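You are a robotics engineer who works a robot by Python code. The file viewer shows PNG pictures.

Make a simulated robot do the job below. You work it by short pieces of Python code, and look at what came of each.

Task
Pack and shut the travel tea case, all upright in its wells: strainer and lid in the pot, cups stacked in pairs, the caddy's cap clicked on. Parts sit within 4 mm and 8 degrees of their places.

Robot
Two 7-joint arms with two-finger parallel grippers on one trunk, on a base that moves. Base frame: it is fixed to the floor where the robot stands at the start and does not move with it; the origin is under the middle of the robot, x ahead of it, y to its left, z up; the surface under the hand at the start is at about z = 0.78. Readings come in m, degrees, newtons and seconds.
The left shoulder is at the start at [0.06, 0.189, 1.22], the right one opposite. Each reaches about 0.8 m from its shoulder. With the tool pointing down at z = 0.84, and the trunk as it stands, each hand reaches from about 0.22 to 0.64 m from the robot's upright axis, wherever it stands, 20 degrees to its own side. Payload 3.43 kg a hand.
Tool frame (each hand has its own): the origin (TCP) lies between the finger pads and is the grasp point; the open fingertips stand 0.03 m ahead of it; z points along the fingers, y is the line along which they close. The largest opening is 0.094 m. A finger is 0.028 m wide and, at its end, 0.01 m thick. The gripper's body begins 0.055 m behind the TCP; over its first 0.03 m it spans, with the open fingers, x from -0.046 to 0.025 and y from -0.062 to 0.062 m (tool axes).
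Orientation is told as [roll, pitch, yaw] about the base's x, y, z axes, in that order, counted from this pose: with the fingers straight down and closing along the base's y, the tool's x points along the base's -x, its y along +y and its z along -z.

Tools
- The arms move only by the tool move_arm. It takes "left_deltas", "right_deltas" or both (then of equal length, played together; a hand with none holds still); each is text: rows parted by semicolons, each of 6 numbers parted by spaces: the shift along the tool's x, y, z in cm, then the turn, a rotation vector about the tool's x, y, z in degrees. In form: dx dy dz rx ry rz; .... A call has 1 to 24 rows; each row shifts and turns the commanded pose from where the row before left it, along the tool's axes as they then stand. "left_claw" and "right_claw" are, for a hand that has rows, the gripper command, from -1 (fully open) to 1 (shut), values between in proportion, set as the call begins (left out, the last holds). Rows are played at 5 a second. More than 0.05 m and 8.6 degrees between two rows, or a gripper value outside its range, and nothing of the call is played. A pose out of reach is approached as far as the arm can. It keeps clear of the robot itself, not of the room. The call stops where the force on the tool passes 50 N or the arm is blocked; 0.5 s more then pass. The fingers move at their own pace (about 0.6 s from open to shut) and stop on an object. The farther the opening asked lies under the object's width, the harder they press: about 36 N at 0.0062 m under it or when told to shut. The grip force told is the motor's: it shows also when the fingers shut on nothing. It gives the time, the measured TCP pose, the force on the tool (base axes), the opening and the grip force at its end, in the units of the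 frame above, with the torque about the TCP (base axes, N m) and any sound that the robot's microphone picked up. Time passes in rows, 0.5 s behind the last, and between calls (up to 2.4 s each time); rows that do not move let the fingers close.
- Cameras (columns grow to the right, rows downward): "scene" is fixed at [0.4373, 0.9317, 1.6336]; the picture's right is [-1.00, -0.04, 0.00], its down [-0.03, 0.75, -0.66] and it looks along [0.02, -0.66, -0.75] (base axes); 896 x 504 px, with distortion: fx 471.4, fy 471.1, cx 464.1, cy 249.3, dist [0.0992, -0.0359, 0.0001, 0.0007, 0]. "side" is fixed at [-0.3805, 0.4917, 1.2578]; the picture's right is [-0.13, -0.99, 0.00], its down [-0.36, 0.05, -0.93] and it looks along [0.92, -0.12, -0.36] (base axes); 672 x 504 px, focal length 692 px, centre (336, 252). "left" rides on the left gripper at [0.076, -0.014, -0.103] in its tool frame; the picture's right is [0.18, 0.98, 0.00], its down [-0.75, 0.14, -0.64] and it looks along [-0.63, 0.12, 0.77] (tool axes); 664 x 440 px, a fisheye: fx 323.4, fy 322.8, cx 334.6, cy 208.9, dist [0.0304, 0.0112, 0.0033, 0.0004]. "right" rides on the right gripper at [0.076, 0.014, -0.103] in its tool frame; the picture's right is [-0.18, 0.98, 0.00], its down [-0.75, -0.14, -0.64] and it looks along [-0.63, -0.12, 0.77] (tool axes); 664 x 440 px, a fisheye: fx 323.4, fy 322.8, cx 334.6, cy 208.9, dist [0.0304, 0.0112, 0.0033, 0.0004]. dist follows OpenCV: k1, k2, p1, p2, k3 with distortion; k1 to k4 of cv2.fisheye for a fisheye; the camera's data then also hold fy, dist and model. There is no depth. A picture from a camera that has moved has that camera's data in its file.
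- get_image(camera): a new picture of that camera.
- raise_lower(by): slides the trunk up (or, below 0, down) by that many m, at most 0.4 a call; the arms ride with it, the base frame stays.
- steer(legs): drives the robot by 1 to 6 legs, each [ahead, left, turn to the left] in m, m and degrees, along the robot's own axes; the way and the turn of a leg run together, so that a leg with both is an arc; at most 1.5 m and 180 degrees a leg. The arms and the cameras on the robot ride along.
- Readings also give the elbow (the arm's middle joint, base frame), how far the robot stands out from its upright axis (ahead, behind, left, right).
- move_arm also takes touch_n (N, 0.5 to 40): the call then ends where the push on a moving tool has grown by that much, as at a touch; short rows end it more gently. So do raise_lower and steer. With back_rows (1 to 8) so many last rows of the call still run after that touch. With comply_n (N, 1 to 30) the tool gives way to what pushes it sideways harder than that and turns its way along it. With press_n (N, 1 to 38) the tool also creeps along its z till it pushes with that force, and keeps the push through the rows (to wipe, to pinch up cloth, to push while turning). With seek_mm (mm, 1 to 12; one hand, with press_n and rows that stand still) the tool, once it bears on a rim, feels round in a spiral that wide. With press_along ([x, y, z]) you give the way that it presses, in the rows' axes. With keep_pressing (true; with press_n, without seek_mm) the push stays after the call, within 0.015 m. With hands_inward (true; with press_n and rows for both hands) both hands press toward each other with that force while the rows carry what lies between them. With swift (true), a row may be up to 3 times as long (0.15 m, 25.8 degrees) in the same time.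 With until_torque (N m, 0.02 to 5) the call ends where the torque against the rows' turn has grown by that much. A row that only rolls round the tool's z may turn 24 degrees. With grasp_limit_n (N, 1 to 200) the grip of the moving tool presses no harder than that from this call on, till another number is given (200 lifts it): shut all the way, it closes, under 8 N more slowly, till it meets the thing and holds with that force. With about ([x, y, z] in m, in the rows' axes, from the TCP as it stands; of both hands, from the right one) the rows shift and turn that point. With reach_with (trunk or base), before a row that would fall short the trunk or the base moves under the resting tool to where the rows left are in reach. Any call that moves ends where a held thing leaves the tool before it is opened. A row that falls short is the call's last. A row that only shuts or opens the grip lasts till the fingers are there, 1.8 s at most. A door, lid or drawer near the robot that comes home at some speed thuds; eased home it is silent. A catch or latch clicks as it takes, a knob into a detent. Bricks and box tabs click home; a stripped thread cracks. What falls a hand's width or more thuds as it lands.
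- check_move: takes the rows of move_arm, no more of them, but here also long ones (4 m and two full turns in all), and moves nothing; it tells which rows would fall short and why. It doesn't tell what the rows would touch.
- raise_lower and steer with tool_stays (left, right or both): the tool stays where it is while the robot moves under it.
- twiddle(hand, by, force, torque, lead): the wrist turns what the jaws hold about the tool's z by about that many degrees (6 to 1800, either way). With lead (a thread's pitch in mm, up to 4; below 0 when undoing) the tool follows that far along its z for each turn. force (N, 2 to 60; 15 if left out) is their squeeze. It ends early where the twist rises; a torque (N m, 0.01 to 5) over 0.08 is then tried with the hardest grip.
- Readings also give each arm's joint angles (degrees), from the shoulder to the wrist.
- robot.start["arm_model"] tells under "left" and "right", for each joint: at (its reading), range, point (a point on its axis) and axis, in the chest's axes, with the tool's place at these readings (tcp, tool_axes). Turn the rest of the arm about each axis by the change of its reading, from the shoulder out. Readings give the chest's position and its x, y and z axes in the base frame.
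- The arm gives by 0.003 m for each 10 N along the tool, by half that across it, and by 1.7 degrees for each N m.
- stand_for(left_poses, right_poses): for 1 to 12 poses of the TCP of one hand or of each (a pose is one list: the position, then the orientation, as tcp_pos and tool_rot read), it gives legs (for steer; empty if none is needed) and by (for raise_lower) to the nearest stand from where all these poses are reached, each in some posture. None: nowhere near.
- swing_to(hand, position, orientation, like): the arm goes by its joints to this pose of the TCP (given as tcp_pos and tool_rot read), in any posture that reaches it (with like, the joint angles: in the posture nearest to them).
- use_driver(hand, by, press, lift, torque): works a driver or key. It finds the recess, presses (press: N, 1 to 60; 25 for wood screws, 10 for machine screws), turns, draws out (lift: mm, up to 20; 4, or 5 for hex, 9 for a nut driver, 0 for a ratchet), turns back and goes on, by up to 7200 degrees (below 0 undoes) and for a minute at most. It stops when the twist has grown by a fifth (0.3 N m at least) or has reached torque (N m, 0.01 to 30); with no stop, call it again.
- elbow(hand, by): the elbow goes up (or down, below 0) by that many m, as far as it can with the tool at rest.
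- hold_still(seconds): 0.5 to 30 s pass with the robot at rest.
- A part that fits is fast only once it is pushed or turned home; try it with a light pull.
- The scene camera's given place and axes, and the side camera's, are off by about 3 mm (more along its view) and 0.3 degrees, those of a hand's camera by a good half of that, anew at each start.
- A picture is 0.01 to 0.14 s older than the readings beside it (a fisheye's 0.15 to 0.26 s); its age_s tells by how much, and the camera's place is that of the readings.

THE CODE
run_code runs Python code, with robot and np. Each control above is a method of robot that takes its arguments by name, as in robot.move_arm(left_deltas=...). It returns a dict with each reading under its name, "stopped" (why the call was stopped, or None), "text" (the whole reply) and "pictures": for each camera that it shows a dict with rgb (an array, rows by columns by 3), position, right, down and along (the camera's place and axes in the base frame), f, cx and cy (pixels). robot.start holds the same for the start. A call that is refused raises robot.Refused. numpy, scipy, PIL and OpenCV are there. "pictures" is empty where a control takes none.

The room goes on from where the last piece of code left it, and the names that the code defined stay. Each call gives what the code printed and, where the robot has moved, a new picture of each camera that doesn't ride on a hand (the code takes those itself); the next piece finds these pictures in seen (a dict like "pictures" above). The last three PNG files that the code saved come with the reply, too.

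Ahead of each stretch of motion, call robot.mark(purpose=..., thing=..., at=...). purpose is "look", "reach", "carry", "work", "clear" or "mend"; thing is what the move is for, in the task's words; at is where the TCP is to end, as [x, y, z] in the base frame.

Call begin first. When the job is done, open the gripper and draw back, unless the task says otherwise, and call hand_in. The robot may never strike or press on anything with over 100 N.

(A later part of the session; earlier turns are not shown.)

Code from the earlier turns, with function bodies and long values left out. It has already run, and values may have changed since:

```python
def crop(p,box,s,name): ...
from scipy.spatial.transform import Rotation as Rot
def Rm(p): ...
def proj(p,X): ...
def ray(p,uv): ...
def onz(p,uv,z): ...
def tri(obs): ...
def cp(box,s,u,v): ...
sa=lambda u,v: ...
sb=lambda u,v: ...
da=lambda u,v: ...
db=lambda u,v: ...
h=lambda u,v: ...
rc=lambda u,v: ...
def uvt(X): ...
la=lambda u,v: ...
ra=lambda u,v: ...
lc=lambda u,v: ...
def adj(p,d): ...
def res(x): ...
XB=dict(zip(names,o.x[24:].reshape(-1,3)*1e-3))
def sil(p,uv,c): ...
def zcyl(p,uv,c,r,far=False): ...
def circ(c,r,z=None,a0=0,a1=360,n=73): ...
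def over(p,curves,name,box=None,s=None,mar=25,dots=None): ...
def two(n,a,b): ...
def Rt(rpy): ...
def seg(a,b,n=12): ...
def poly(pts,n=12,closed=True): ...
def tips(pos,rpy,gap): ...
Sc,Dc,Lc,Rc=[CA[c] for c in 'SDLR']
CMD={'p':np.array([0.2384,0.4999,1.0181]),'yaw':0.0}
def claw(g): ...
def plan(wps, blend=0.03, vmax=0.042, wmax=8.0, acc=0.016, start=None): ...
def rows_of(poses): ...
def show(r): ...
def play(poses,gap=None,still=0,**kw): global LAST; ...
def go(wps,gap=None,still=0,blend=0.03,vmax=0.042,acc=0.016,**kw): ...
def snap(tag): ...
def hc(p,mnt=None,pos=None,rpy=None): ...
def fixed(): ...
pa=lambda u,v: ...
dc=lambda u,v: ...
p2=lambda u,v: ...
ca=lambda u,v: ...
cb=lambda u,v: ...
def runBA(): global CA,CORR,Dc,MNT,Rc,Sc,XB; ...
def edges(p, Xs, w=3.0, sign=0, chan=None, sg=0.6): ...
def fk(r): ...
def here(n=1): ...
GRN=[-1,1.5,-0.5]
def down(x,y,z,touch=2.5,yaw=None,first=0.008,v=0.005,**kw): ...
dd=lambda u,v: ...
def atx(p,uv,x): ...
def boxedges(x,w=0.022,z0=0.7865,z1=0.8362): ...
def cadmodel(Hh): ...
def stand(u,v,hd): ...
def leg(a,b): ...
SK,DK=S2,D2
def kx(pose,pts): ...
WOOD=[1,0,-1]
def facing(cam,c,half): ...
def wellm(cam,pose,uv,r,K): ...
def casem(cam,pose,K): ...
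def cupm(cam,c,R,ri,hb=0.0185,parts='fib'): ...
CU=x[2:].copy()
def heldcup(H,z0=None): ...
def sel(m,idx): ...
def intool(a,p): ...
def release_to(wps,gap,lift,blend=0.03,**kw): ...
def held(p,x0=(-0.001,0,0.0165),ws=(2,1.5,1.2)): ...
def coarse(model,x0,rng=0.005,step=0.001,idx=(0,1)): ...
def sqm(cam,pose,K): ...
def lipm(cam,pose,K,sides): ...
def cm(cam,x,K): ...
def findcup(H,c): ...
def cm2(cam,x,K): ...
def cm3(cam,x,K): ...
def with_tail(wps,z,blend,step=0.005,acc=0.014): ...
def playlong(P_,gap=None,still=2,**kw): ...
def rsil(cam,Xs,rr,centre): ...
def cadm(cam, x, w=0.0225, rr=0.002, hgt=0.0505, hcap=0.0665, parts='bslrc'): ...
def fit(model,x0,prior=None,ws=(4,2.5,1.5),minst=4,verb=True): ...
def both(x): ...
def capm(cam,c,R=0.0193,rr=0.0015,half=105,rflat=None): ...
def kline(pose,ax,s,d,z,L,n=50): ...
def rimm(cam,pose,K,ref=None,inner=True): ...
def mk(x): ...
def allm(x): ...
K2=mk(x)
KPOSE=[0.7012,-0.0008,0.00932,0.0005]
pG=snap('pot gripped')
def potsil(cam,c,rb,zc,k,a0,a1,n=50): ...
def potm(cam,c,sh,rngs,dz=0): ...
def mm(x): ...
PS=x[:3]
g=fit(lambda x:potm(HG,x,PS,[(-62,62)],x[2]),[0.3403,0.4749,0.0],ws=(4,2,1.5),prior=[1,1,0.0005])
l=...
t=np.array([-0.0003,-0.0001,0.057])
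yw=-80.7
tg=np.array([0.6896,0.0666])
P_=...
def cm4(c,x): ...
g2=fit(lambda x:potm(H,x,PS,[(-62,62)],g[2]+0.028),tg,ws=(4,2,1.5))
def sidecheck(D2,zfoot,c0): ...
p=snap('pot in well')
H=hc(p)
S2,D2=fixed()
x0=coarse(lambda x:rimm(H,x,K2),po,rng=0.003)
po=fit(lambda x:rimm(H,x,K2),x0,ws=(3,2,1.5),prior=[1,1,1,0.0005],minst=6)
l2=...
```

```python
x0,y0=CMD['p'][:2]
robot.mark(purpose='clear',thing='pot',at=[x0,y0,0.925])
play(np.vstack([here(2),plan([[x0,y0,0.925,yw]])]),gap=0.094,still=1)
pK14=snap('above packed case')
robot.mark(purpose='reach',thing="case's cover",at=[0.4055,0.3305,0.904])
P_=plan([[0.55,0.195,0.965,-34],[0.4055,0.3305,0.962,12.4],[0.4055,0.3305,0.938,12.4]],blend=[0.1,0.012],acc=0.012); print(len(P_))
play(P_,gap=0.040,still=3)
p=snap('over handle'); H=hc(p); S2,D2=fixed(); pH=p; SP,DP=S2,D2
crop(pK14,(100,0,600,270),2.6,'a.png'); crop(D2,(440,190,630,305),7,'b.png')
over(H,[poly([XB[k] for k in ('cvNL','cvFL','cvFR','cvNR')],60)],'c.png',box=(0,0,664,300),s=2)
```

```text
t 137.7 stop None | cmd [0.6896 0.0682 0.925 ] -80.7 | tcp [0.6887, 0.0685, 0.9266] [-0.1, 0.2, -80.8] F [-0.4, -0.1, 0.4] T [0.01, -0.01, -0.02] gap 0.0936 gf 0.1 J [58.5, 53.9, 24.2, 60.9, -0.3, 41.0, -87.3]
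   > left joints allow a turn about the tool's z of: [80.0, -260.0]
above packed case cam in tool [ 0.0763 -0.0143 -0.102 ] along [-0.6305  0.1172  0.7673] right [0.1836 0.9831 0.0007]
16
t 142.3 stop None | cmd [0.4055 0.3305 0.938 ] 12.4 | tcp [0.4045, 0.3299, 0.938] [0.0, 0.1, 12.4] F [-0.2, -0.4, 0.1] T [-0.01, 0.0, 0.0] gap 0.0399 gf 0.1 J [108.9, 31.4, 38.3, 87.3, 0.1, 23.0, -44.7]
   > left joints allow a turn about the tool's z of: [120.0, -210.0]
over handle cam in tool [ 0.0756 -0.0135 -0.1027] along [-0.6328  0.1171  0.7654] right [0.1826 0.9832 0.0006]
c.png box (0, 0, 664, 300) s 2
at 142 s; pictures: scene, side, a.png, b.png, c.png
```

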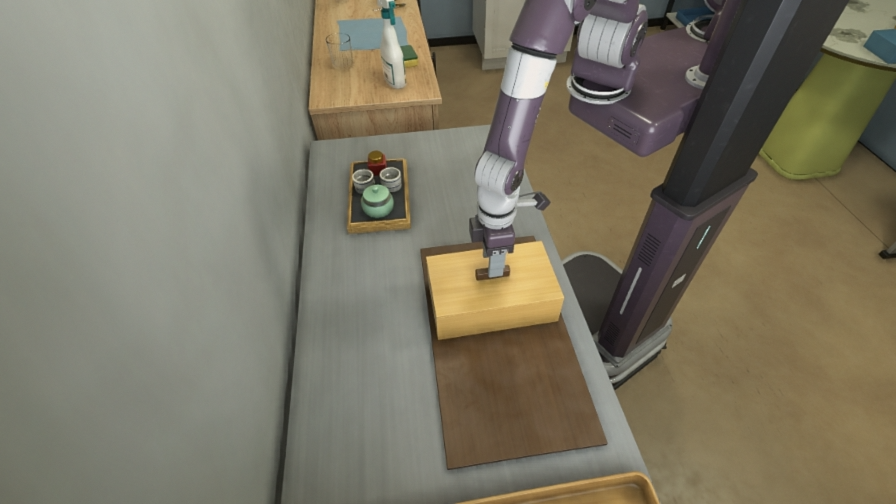

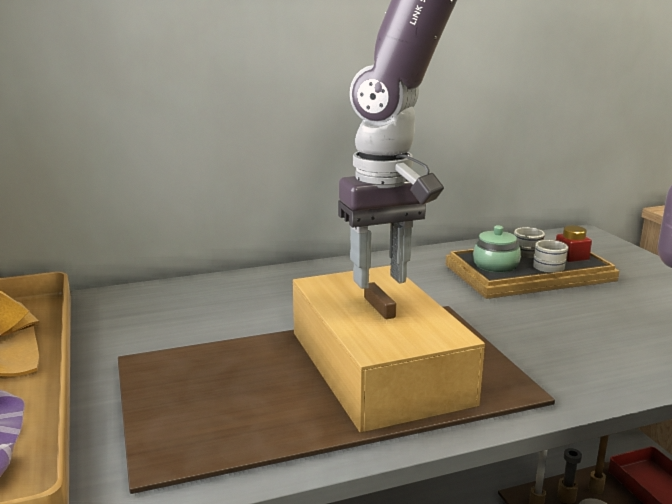

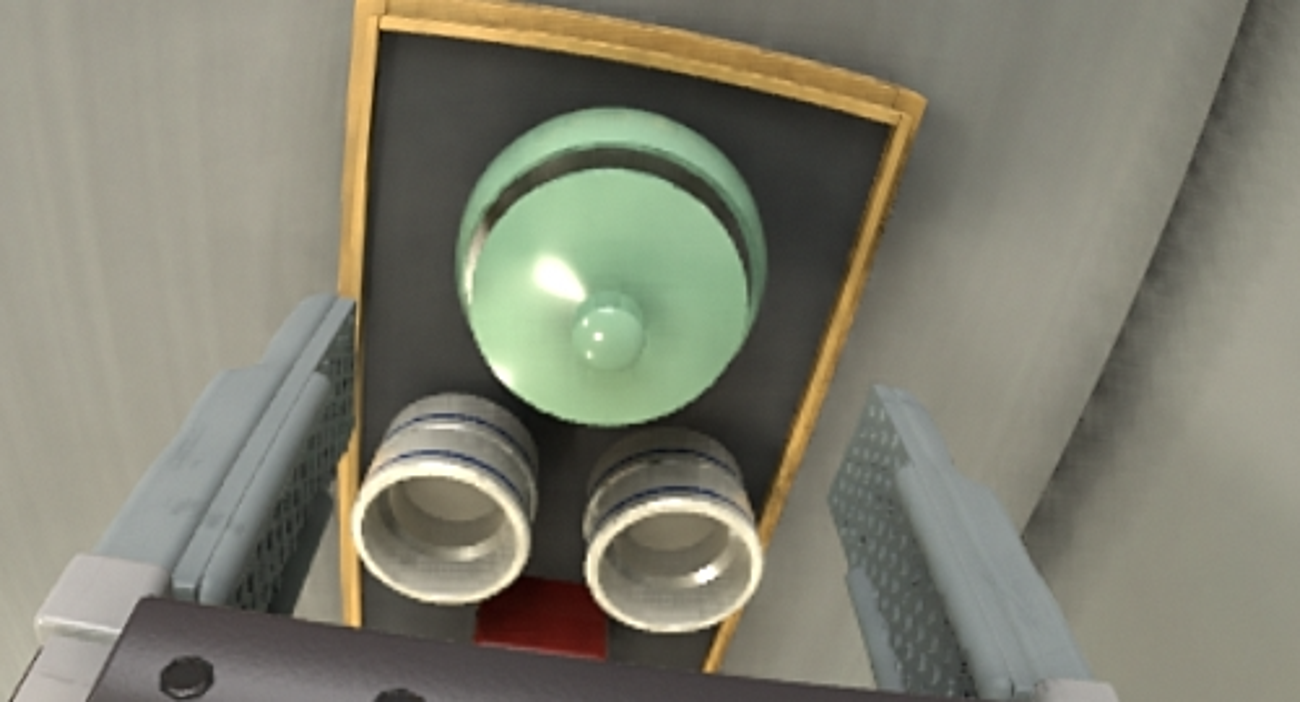

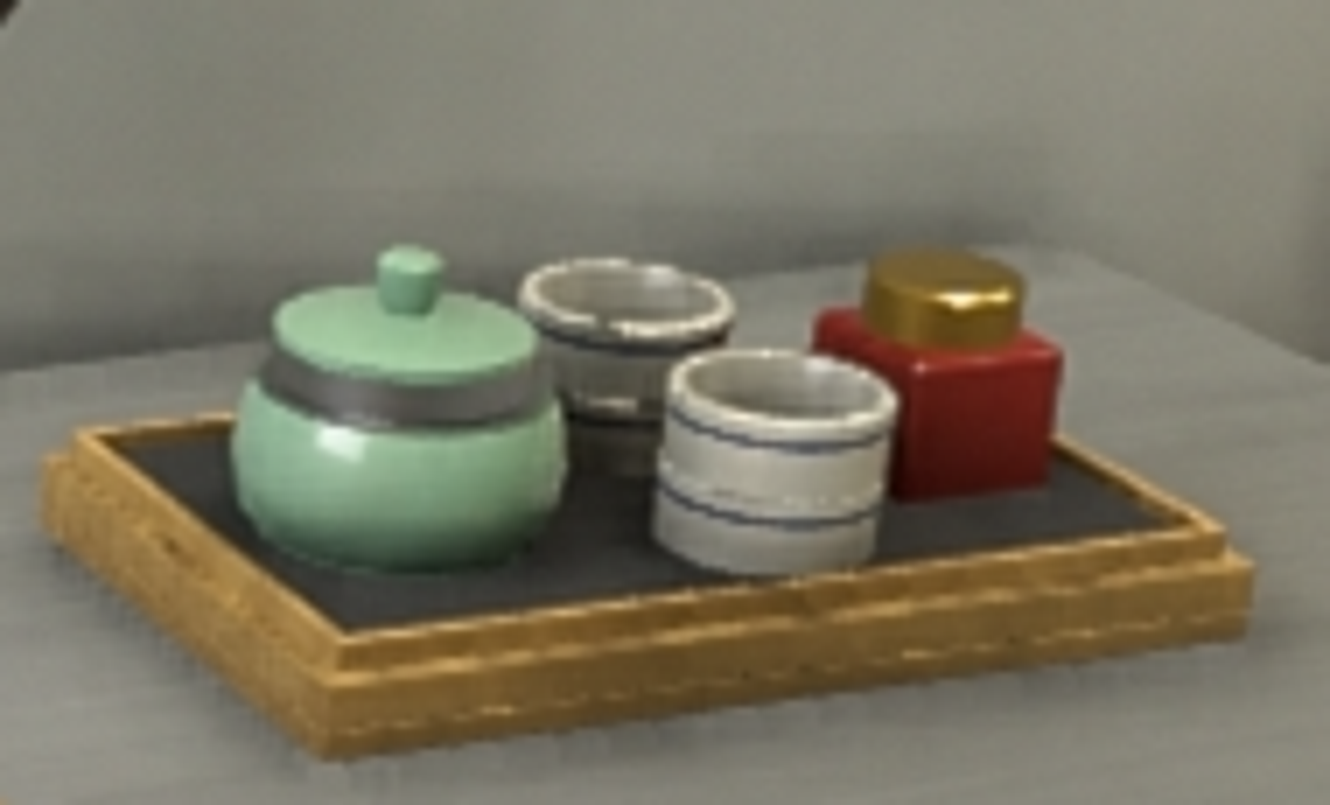

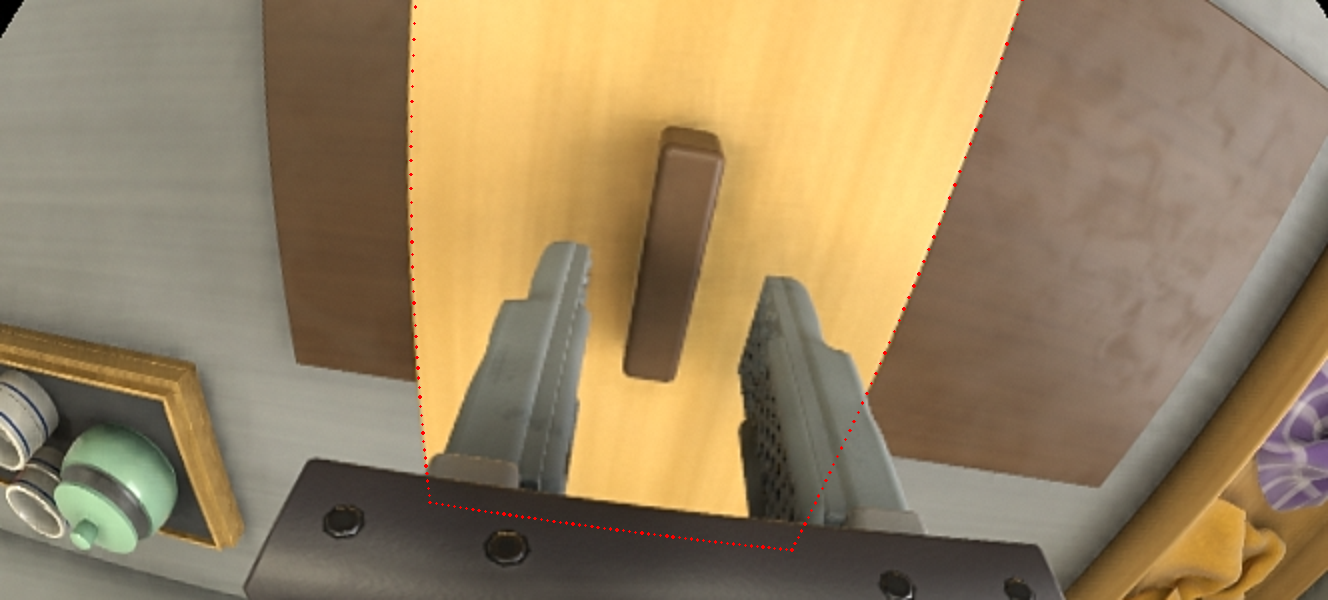

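```python
H14=hc(pK14)
x0=coarse(lambda x:rimm(H14,x,K2),KPOSE,rng=0.003); po=fit(lambda x:rimm(H14,x,K2),x0,ws=(3,2,1.5),prior=[1,1,1,0.001],minst=6)
for nm,uv in (('far',(K2['a'],K2['vc'])),('near',(-K2['a'],K2['vc']))):
    w=kx(po,[uv[0],uv[1],0.8405])[0]; x0=coarse(lambda x:cupm(H14,x,*CU,parts='fi'),w,rng=0.003,step=0.0005); a=fit(lambda x:cupm(H14,x,*CU,parts='fi'),x0,ws=(1.5,1.2),prior=[1,1,0.0003]); print(nm,'upper cup off mm',(a-w)*1e3)
w=kx(po,[0,K2['vp'],0.8537])[0]
a=fit(lambda x:[(H14,circ(x,0.0313,None,*facing(H14,np.array(x),60)),0,[0,1,0]),(H14,circ(x,0.0313,x[2]+0.001,*(np.array(facing(H14,np.array(x),60))+180)),0,[0,1,0])],w,ws=(4,3,1.5),prior=[1,1,0.0005]); print('lid off',(a-w)*1e3)
a=fit(lambda x:potm(H14,x,PS,[(-90,90)],po[3]),w[:2],ws=(4,2,1.5)); print('pot off',(a-w[:2])*1e3)
# cover: x,y,yaw/1000,z of bottom ; own x = long axis
def boxvis(cam,pose,hx,hy,hz,ref=None,R=None,frac=0.9,n=30,z0=0):
    ref=pose if ref is None else ref
    c=Rot.from_euler('z',ref[2]*1000,degrees=True).as_matrix().T@(cam['position']-kx(ref,[0,0,z0+hz/2])[0]); hs=np.array([hx,hy,hz/2]); out={}
    for ax in range(3):
        i,j=[k for k in range(3) if k!=ax]
        for si in (1,-1):
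            for sj in (1,-1):
                if (si*c[i]>hs[i])!=(sj*c[j]>hs[j]):
                    a=np.zeros(3); a[i]=si*hs[i]; a[j]=sj*hs[j]; b=a.copy(); a[ax]=-frac*hs[ax]; b[ax]=frac*hs[ax]; q=seg(a,b,n)
                    if R is not None: q=(q-[0,0,hz/2])@R.T+[0,0,hz/2]
                    out[(ax,si,sj)]=kx(pose,q+[0,0,z0+hz/2])
    return out
def handlem(cam,pose,hl,hw,hh,ztop=0.085,rr=0.002,parts='nfs'):
    c=kx(pose,[0,0,ztop+hh/2])[0]; z=ztop+hh-rr; m=[]; E=lambda A,B,n: (cam,rsil(cam,kx(pose,seg(A,B,n)),rr,c),0)
    if 'n' in parts: m.append(E([-hl+rr,-.6*hw,ztop+rr],[-hl+rr,.6*hw,ztop+rr],20))
    if 'f' in parts: m.append(E([hl-rr,-.6*hw,z],[hl-rr,.6*hw,z],20))
    if 's' in parts: m+=[E([-.85*hl,hw-rr,z],[.85*hl,hw-rr,z],30),E([-.85*hl,-hw+rr,ztop+rr],[.85*hl,-hw+rr,ztop+rr],30)]
    return m
CV0=[0.4055,0.3305,0.0124,0.7855]
def mm(x):
    m=[]
    for cam in (Sc,Dc):
        m+=[(cam,v,0,WOOD) for v in boxvis(cam,x[:4],x[4],x[5],x[6],CV0).values()]
        m+=[(cam,v,0) for v in boxvis(cam,x[:4],x[7]-.0006,x[8]-.0006,x[9]-.0006,CV0,frac=0.6,n=12,z0=x[6]).values()]
    return m
xv=fit(mm,CV0+[0.127,0.077,0.085,0.035,0.007,0.02],ws=(3,2,1.5),prior=[1,1,1,0.0003,1,1,1,1,1,1])
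def hm(cam,x,parts='nfs'): return handlem(cam,x,xv[7],xv[8],xv[9],xv[6],parts=parts)+[(cam,kx(x,seg([-.06,s*xv[5],xv[6]],[.04,s*xv[5],xv[6]],40)),0) for s in (1,-1)]
xh=fit(lambda x:hm(H,x),xv[:4],ws=(4,3,2,1.5))
over(H,[m[1] for m in hm(H,xh)],'a.png',box=(180,0,530,230),s=3.5); over(Dc,[m[1] for m in mm(xv) if m[0] is Dc],'b.png',mar=10); over(Sc,[m[1] for m in mm(xv) if m[0] is Sc],'c.png',mar=10)
```

```text
fit [0.7004 0.0002 0.0094 0.002 ] [(38, 1.03), (55, 0.23), (50, 0.8), (42, 0.2), (35, 0.1), (25, 0.1), (0, None), (0, None)]
  fit [ 0.738  -0.0096  0.8423] [(40, 0.11), (38, 0.11)]
far upper cup off mm [ 1.7773 -1.6494 -0.2281]
  fit [ 0.6681 -0.0212  0.8423] [(40, 0.15), (40, 0.1)]
near upper cup off mm [-1.1166 -2.152  -0.2291]
  fit [0.6883 0.0697 0.855 ] [(72, 0.29), (73, 0.11)]
lid off [-1.0416  2.276  -0.7308]
  fit [0.6896 0.0683] [(49, 0.11)]
pot off [0.25 0.9 ]
  fit [0.4047 0.3306 0.0128 0.7861 0.1266 0.0771 0.0856 0.035  0.0074 0.0214] [(25, 0.19), (30, 0.1), (30, 1.1), (30, 0.1), (30, 0.35), (30, 0.1), (12, 0.1), (12, 0.3), (12, 0.1), (12, 0.1), (12, 0.35), (12, 0.3), (24, 0.1), (30, 0.3), (28, 0.05), (28, 0.01), (22, 0.11), (30, 0.2), (12, 0.2), (12, 0.0), (12, 0.09), (12, 0.6), (12, 0.31), (12, 0.06)]
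  fit [0.4053 0.3302 0.0128 0.7851] [(20, 0.19), (20, 0.15), (30, 0.8), (30, 0.2), (40, 0.1), (39, 0.19)]
a.png box (180, 0, 530, 230) s 3.5
b.png box (282, 255, 494, 440) s 5
c.png box (416, 230, 573, 348) s 7
at 142 s; pictures: a.png, b.png, c.png
```

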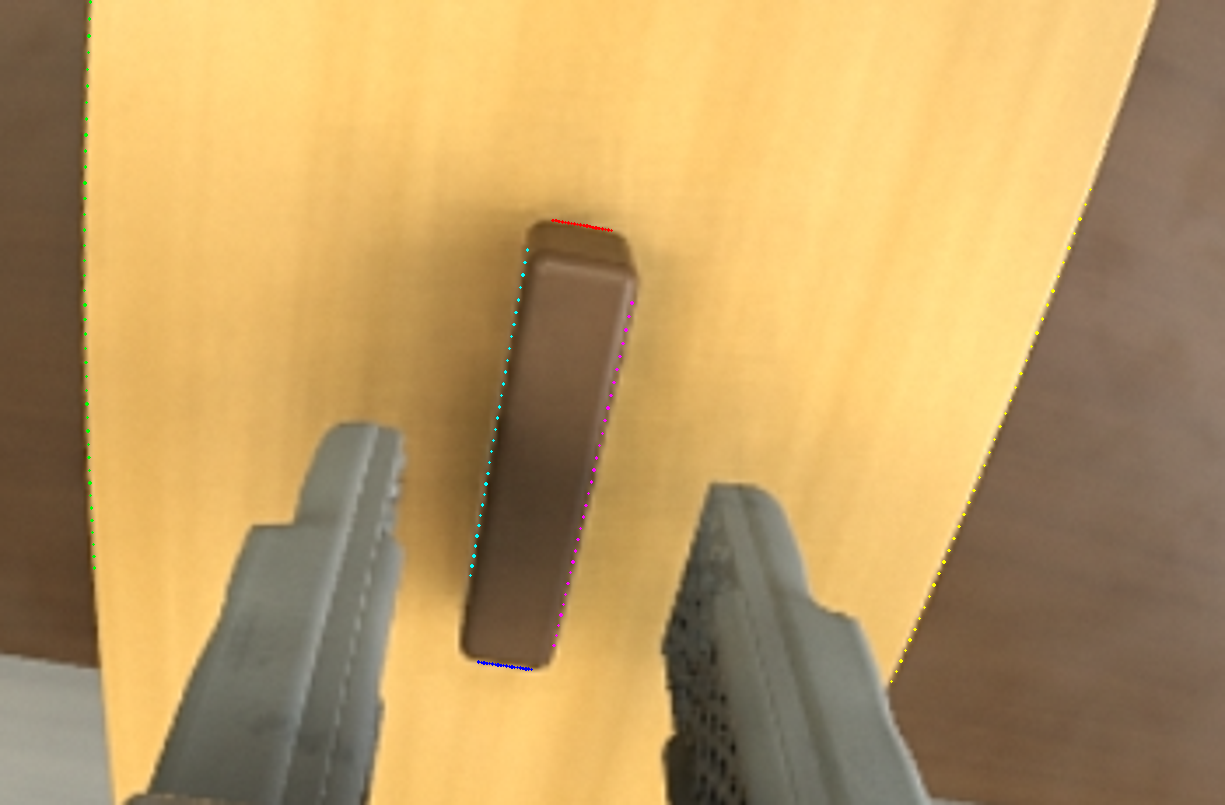

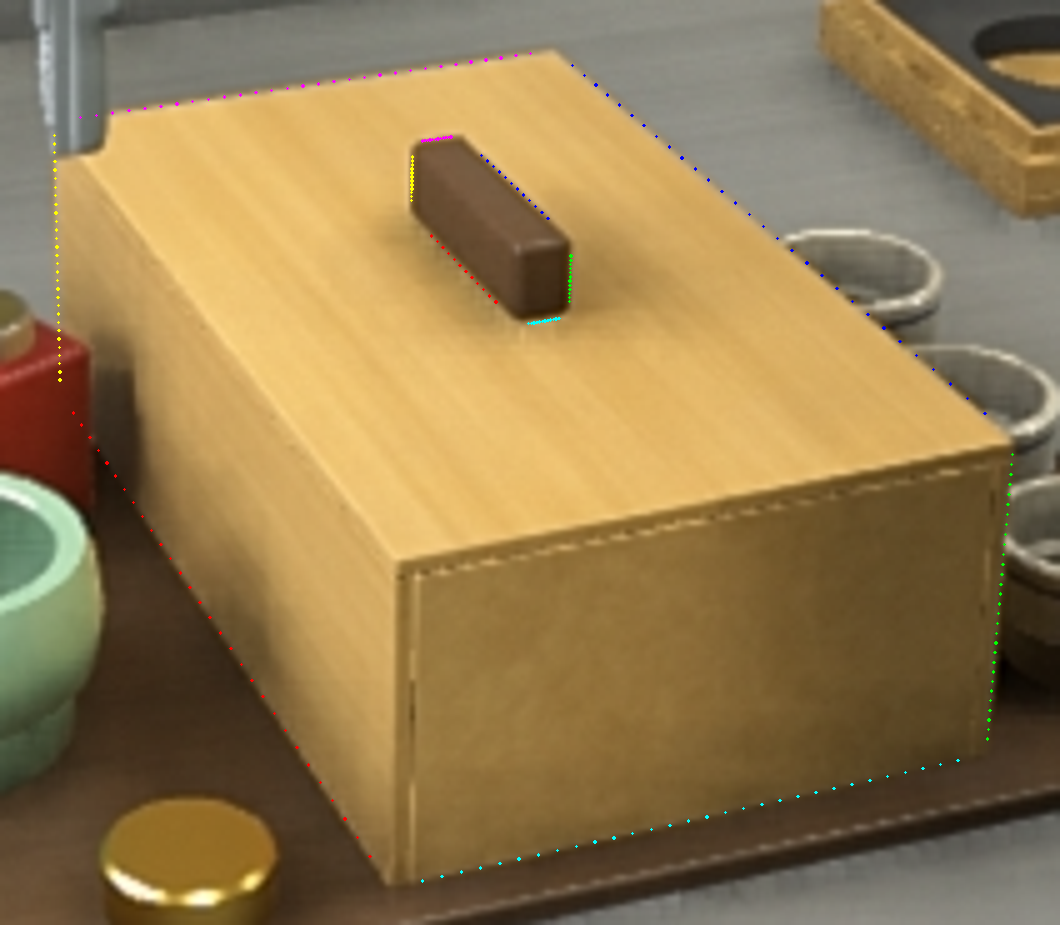

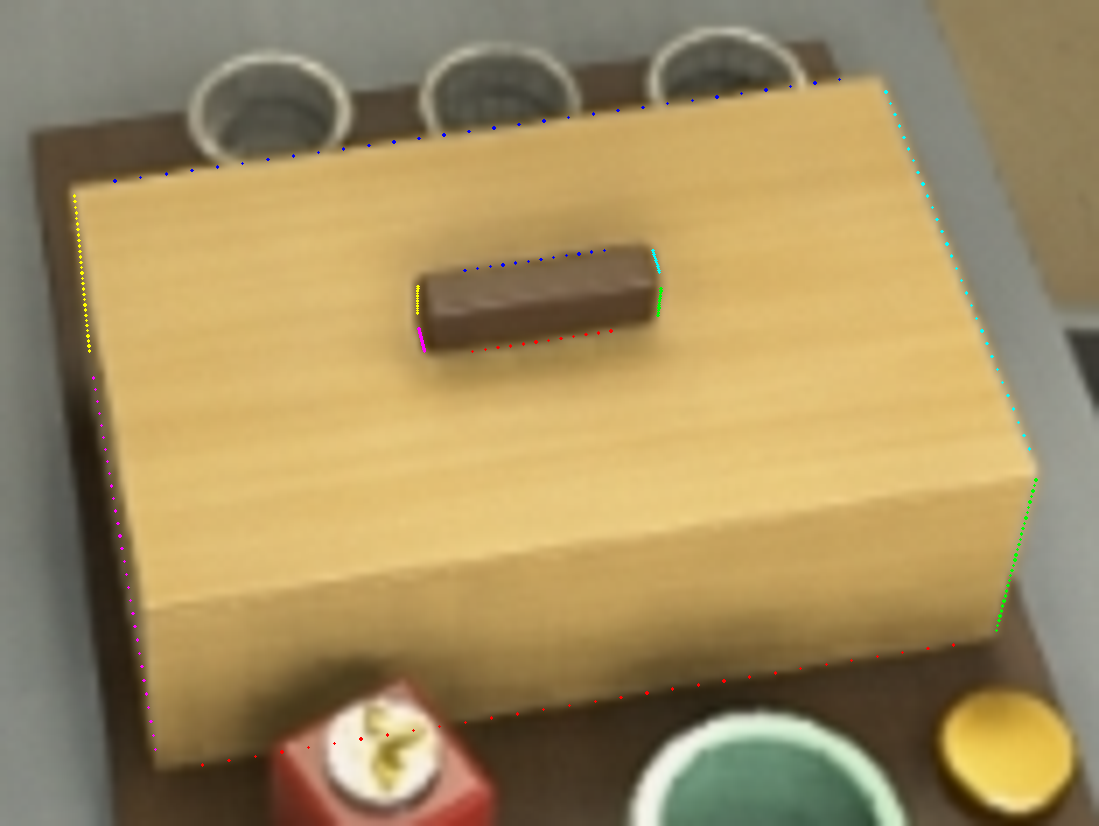

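```python
r=go([[0.4052,0.3302,0.930,12.8],[0.4052,0.3302,0.9045,12.8]],blend=0.004,acc=0.01,vmax=0.02); assert not r['stopped']
robot.mark(purpose='carry',thing="case's cover",at=[0.7006,-0.0004,0.917])
play(here(4),gap=0,grasp_limit_n=200)
pG=snap('handle gripped'); HG=hc(pG); pGh=pG
xg=fit(lambda x:hm(HG,x),xh,ws=(4,3,2,1.5)); t=intool([xg[0],xg[1],xg[3]],pG); dyaw=xg[2]*1000-CMD['yaw']; print(t*1e3,dyaw)
over(HG,[m[1] for m in hm(HG,xg)],'a.png',box=(140,0,570,270),s=3)
yw=9.35-90-dyaw; tg=np.array([0.7006,-0.0004,0])-Rt([0,0,yw])@t; print(tg,yw)
P_=plan([[0.4052,0.3302,1.015,8],[0.66,0.045,1.018,yw],[tg[0],tg[1],1.012,yw]],blend=[0.05,0.02],acc=0.012,vmax=0.04); print(len(P_)); print(P_)
print(robot.check_move(left_deltas=';'.join(rows_of(P_)))['text'])
```

```text
t 143.4 stop None | cmd [0.4052 0.3302 0.9045] 12.8 | tcp [0.4052, 0.3315, 0.9064] [-0.1, 0.1, 12.8] F [0.1, 0.9, -0.1] T [0.02, -0.01, -0.01] gap 0.0399 gf 0.0 J [109.0, 36.5, 39.3, 84.1, 0.1, 20.1, -44.3]
   > left joints allow a turn about the tool's z of: [120.0, -210.0]
t 144.8 stop None | cmd [0.4052 0.3302 0.9045] 12.8 | tcp [0.4056, 0.3309, 0.9055] [0.0, 0.1, 12.6] F [-0.5, 0.6, 0.5] T [-0.07, 0.29, 0.04] gap 0.0156 gf 35.8 J [108.8, 36.6, 39.3, 84.1, 0.0, 20.1, -44.1]
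   > left joints allow a turn about the tool's z of: [120.0, -210.0]
handle gripped cam in tool [ 0.075  -0.0145 -0.1018] along [-0.6314  0.1182  0.7664] right [0.1853 0.9827 0.001 ]
  fit [0.4044 0.3299 0.0128 0.7847] [(20, 0.1), (10, 0.25), (22, 0.69), (17, 0.7), (40, 0.09), (40, 0.1)]
[  0.8786  -0.112  119.7653] -0.03416193205244511
a.png box (140, 0, 570, 270) s 3
[ 0.7009 -0.0012  0.1198] -80.61583806794756
18
[[  0.4052   0.3302   0.9128  12.4416]
 [  0.4052   0.3302   0.9328  11.5712]
 [  0.4052   0.3302   0.9646  10.1888]
 [  0.4127   0.3218   1.0013   5.9746]
 [  0.4336   0.2984   1.015   -1.8603]
 [  0.4561   0.2732   1.0156  -9.7181]
 [  0.4787   0.2479   1.0159 -17.5759]
 [  0.5013   0.2226   1.0161 -25.4337]
 [  0.5239   0.1973   1.0164 -33.2915]
 [  0.5465   0.172    1.0167 -41.1493]
 [  0.5691   0.1467   1.0169 -49.0071]
 [  0.5917   0.1214   1.0172 -56.8649]
 [  0.6143   0.0962   1.0175 -64.7227]
 [  0.6369   0.0709   1.0177 -72.5805]
 [  0.6612   0.0436   1.0174 -79.6633]
 [  0.6822   0.0199   1.0147 -80.6158]
 [  0.6954   0.0049   1.0128 -80.6158]
 [  0.7009  -0.0012   1.012  -80.6158]]
every row is in reach
at 145 s; pictures: scene, side, a.png
```

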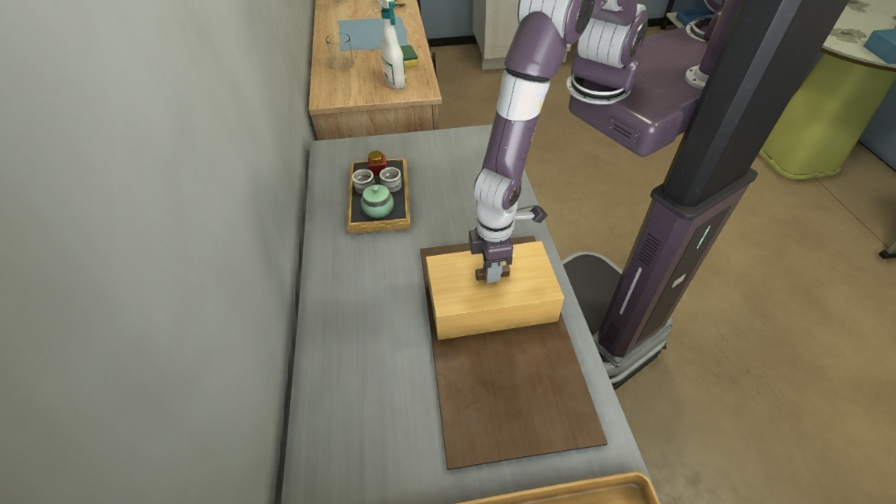

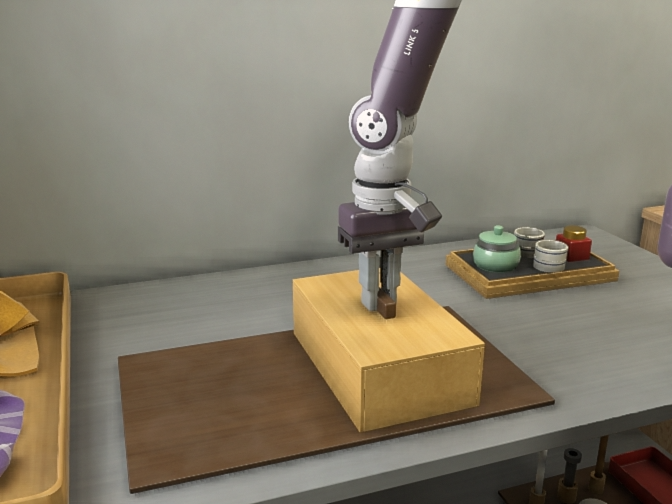

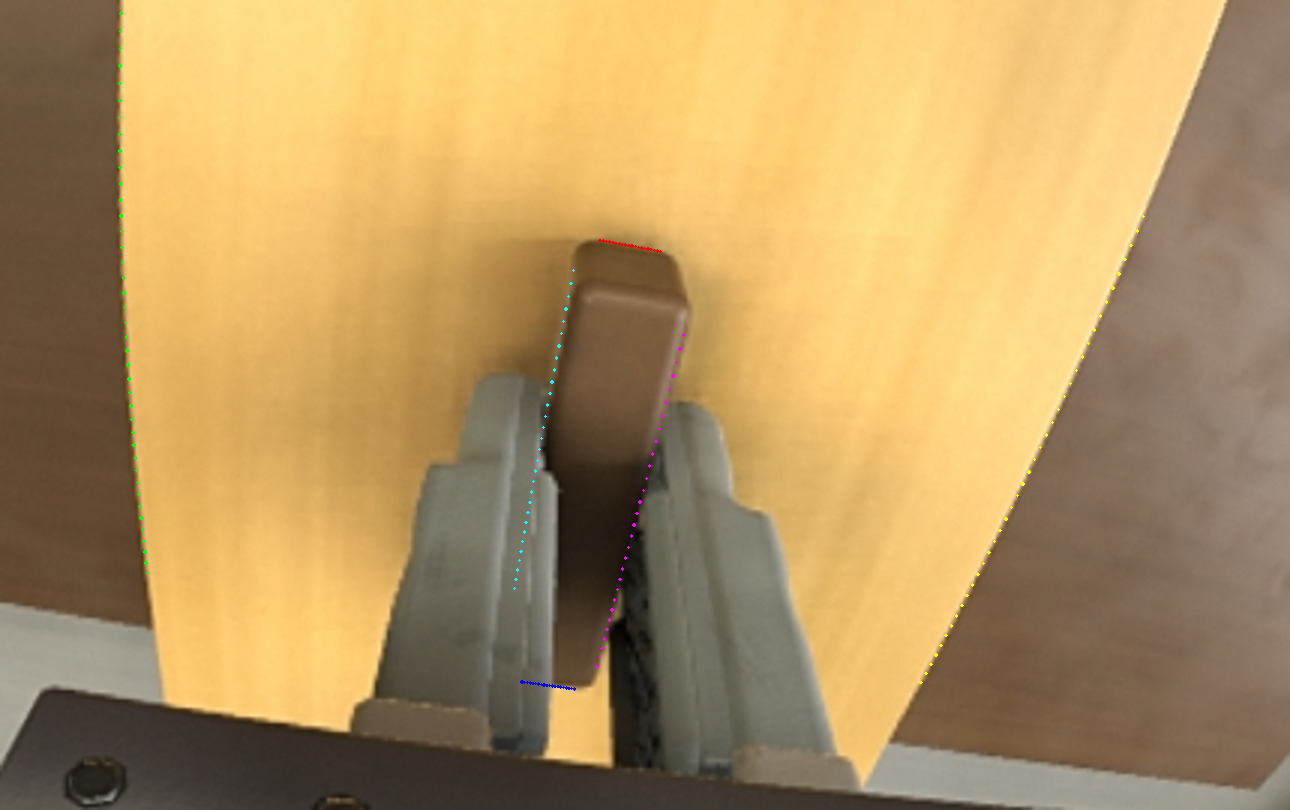

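```python
Q=np.vstack([here(2),P_,P_[-1:],P_[-1:]]); Q=(Q[:-2]+Q[1:-1]+Q[2:])/3
robot.mark(purpose='carry',thing="case's cover",at=[tg[0],tg[1],0.917])
r=play(Q,still=3); print(r.get('left_mean force'))
p=snap('cover above case'); H=hc(p); S2,D2=fixed()
x0=list(CMD['p']+Rt([0,0,yw])@t); x0=[x0[0],x0[1],(yw+dyaw)/1000,x0[2]]
xg2=fit(lambda x:hm(H,x),x0,ws=(4,3,2,1.5)); print(intool([xg2[0],xg2[1],xg2[3]],p)*1e3,xg2[2]*1000-yw)
def covm(x,cams,ref,skipbottom=False):
    R=Rot.from_euler('xy',np.array(x[4:6])*1000,degrees=True).as_matrix(); m=[]
    for cam in cams:
        for k,v in boxvis(cam,x[:4],xv[4],xv[5],xv[6],ref,R).items():
            if skipbottom and k[0]<2 and k[2]==-1: continue
            m.append((cam,v,0,WOOD))
    return m
xf=fit(lambda x:covm(x,(S2,D2),x0),x0+[0,0],ws=(3,2,1.5),minst=8); print(xf[2]*1000,xf[4:]*1000)
over(S2,[m[1] for m in covm(xf,(S2,),x0)],'a.png',box=(325,90,430,245),s=7); over(D2,[m[1] for m in covm(xf,(D2,),x0)],'b.png',box=(435,120,650,305),s=6)
```

```text
t 150.3 stop None | cmd [ 0.7009 -0.0012  1.012 ] -80.62 | tcp [0.7002, -0.0027, 1.0107] [0.1, 0.4, -80.5] F [0.4, -0.4, -2.7] T [0.0, 0.0, -0.01] gap 0.0156 gf 35.7 J [50.4, 45.4, 20.7, 63.9, -0.4, 49.8, -78.7]
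   > left joints allow a turn about the tool's z of: [90.0, -250.0]
[0.14, 0.06, -3.19]
cover above case cam in tool [ 0.0763 -0.0152 -0.1027] along [-0.6331  0.119   0.7649] right [ 0.1845  0.9828 -0.0002]
  fit [ 0.7005 -0.0005 -0.0806  0.892 ] [(20, 0.18), (10, 0.25), (24, 1.04), (16, 1.01), (40, 0.14), (40, 0.12)]
[  0.8078  -0.1814 119.9848] 0.0347420812765904
  fit [ 0.7027 -0.002  -0.0804  0.8912  0.0001  0.0001] [(30, 0.21), (15, 0.4), (22, 0.19), (30, 0.1), (30, 0.1), (30, 0.08), (21, 0.1), (30, 0.2), (30, 0.05), (30, 0.09), (30, 0.4), (30, 0.31)]
-80.36613139052884 [0.077  0.0632]
a.png box (325, 90, 430, 245) s 7
b.png box (435, 120, 650, 305) s 6
at 150 s; pictures: scene, side, a.png, b.png
```

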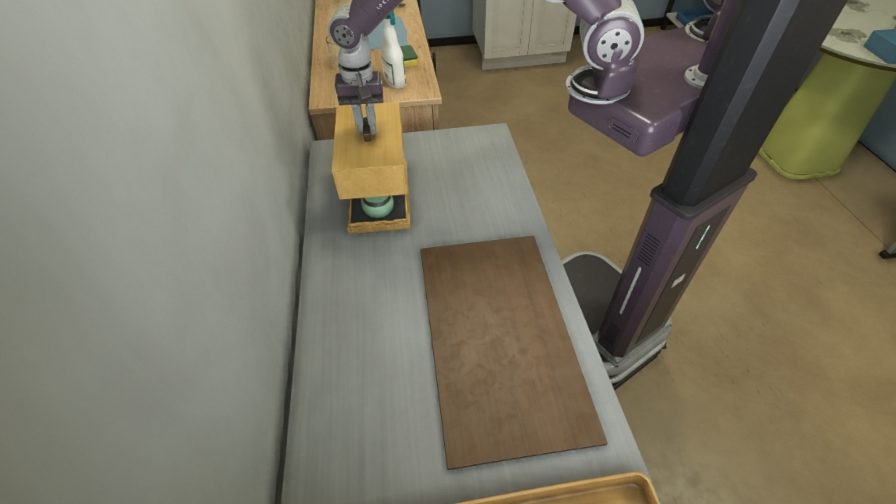

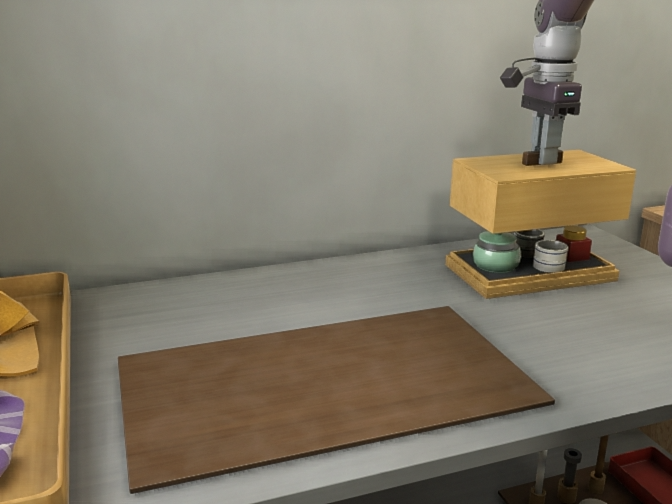

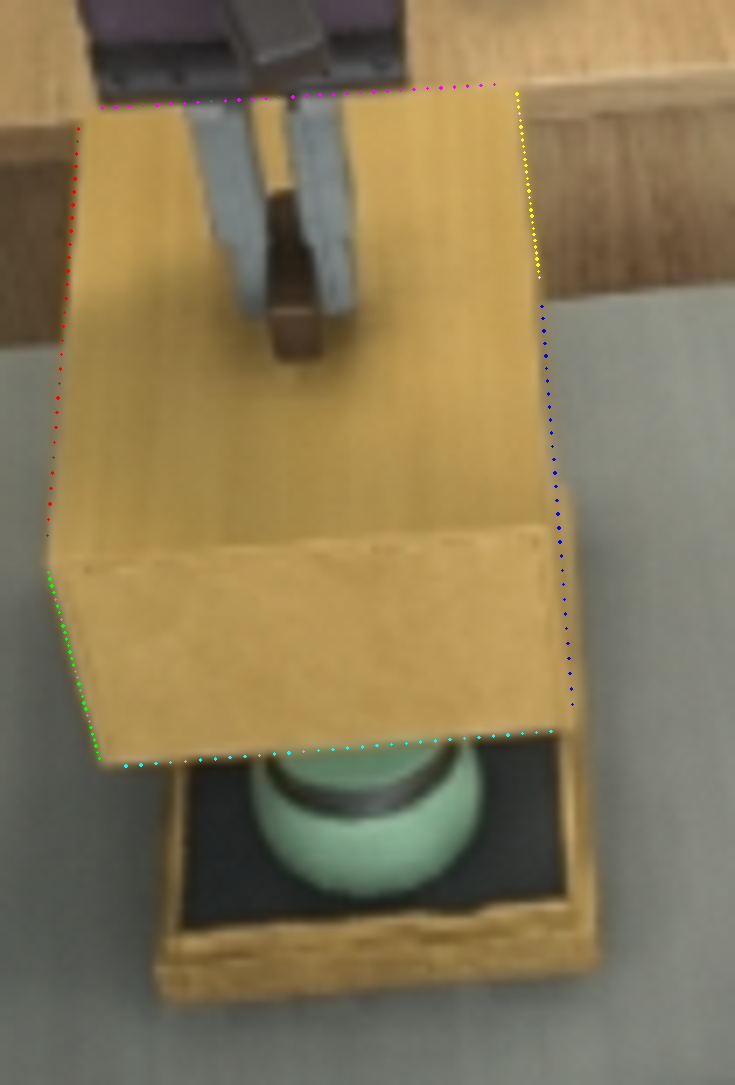

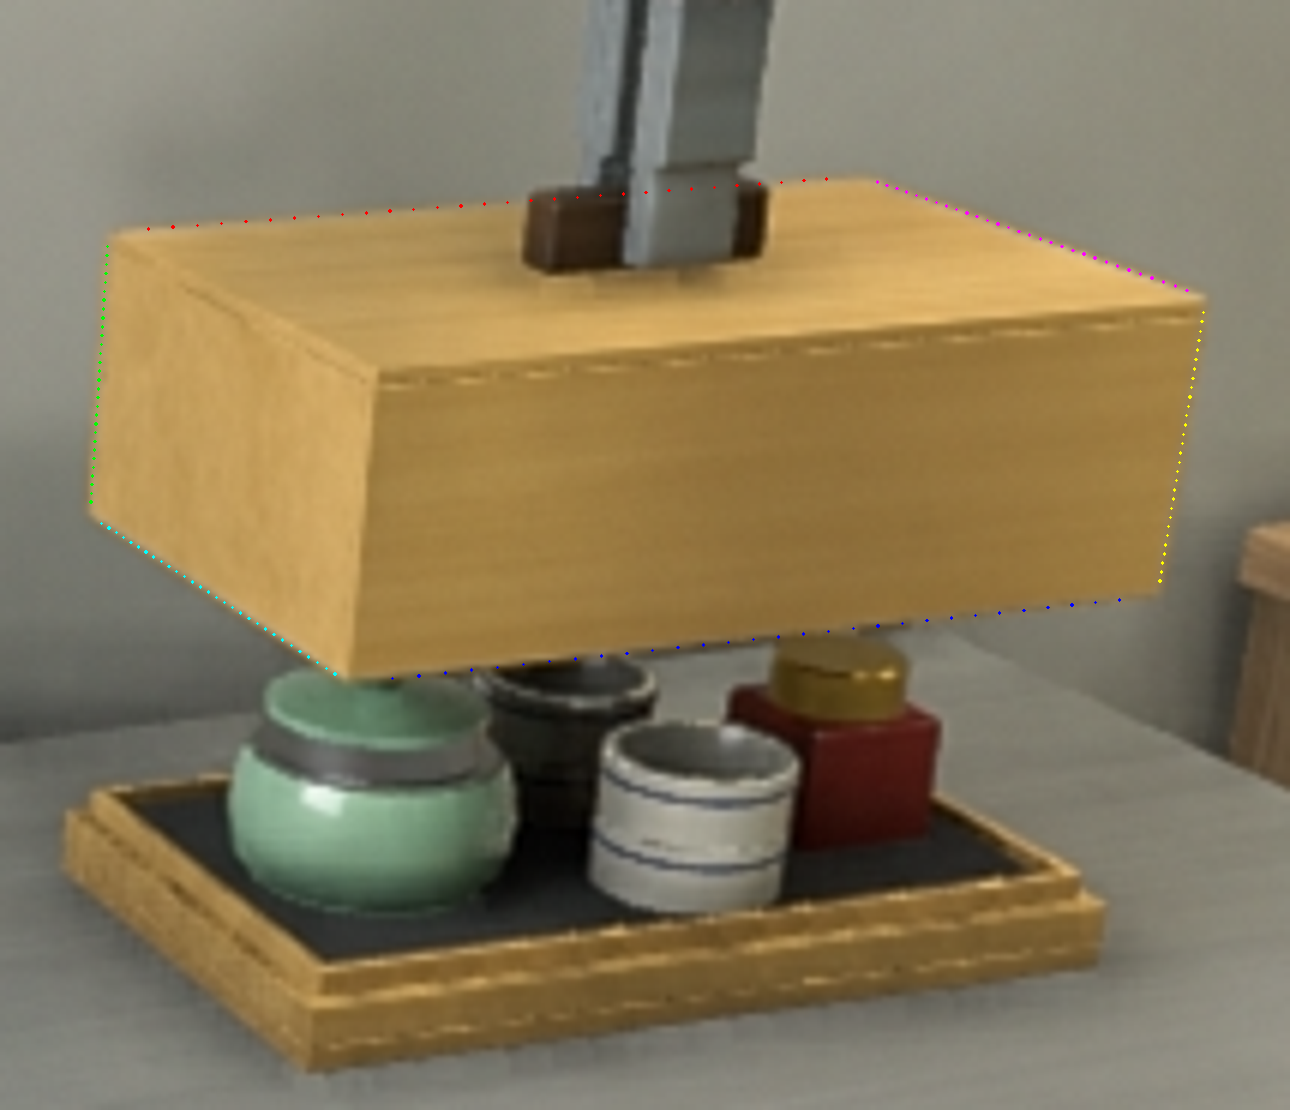

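```python
B0=[0.702,-0.0005,-0.08065,0.7785]
def basem(x,cams):
    m=[]
    for cam in cams:
        for k,v in boxvis(cam,x[:4],xv[4],xv[5],0.0192,B0).items():
            if k[0]==2: m.append((cam,v[5:-5:2],0,WOOD))
            elif k[2]==-1: m.append((cam,v,0,WOOD))
        for k,v in boxvis(cam,x[:4],xv[4]-0.0052,xv[5]-0.0052,x[4],B0).items():
            if k[0]<2 and k[2]==1: m.append((cam,v,0,WOOD))
    return m
xbz=fit(lambda x:basem(x,(SK,DK)),B0+[0.027],ws=(3,2,1.5),minst=6); print(xbz[2]*1000)
print('cover minus base',(xf[:2]-xbz[:2])*1e3,(xf[2]-xbz[2])*1000)
over(SK,[m[1] for m in basem(xbz,(SK,))],'c.png',mar=8)
d=(xbz[:2]-xf[:2])*0.5; tg=CMD['p'][:2]+d; yw2=yw+0.5*(xbz[2]-xf[2])*1000; print(tg,yw2)
assert np.linalg.norm(d)<0.002
r=play(with_tail([[tg[0],tg[1],0.99,yw2],[tg[0],tg[1],0.951,yw2]],0.931,0.005,step=0.004,acc=0.01),still=2)
p=snap('cover near lip'); H=hc(p); S2,D2=fixed()
x0=[xbz[0],xbz[1],xbz[2],0.8105]
def covm2(x,x0):
    R=Rot.from_euler('xy',np.array(x[4:6])*1000,degrees=True).as_matrix(); m=[]
    for cam in (S2,D2):
        for k,v in boxvis(cam,x[:4],xv[4],xv[5],xv[6],x0,R).items():
            if k[0]<2 and k[2]==-1: continue
            m.append((cam,v,0,WOOD))
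    return m
xf=fit(lambda x:covm2(x,x0),x0+[0,0],ws=(3,2,1.5),minst=8,prior=[1,1,1,0.0007,0.00015,0.00015]); print('cover minus base',(xf[:2]-xbz[:2])*1e3,(xf[2]-xbz[2])*1000,xf[4:]*1000)
over(S2,[m[1] for m in covm(xf,(S2,),x0)],'a.png',box=(325,120,430,245),s=8); over(D2,[m[1] for m in covm(xf,(D2,),x0)],'b.png',box=(435,170,650,305),s=6)
```

```text
fit [ 0.7026 -0.0007 -0.0809  0.7785  0.0285] [(30, 0.1), (30, 0.1), (10, 0.08), (10, 0.2), (29, 1.11), (30, 0.28), (30, 0.22), (30, 0.1), (10, 0.21), (10, 0.07), (30, 0.13), (30, 0.08)]
-80.88755129167687
cover minus base [ 0.0485 -1.3605] 0.5214199011480264
c.png box (338, 149, 418, 240) s 12
[ 0.7008 -0.0006] -80.87654801852158
t 152.7 stop None | cmd [ 0.7008 -0.0006  0.931 ] -80.88 | tcp [0.7013, -0.0003, 0.9309] [0.0, 0.4, -81.0] F [0.9, -0.1, -3.3] T [-0.03, 0.01, 0.01] gap 0.0156 gf 35.9 J [50.7, 55.2, 22.5, 59.3, -0.4, 42.9, -79.4]
   > left joints allow a turn about the tool's z of: [90.0, -250.0]
cover near lip cam in tool [ 0.0771 -0.014  -0.1028] along [-0.6325  0.119   0.7654] right [0.1853 0.9827 0.0004]
  fit [ 0.7031  0.0006 -0.081   0.8106  0.0001  0.    ] [(30, 0.11), (7, 0.1), (30, 0.21), (30, 0.09), (23, 0.09), (30, 0.1), (30, 0.35), (30, 0.3)]
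cover minus base [0.5434 1.2711] -0.07130967035437474 [0.0584 0.0256]
a.png box (325, 120, 430, 245) s 8
b.png box (435, 170, 650, 305) s 6
at 153 s; pictures: scene, side, c.png, a.png, b.png
```

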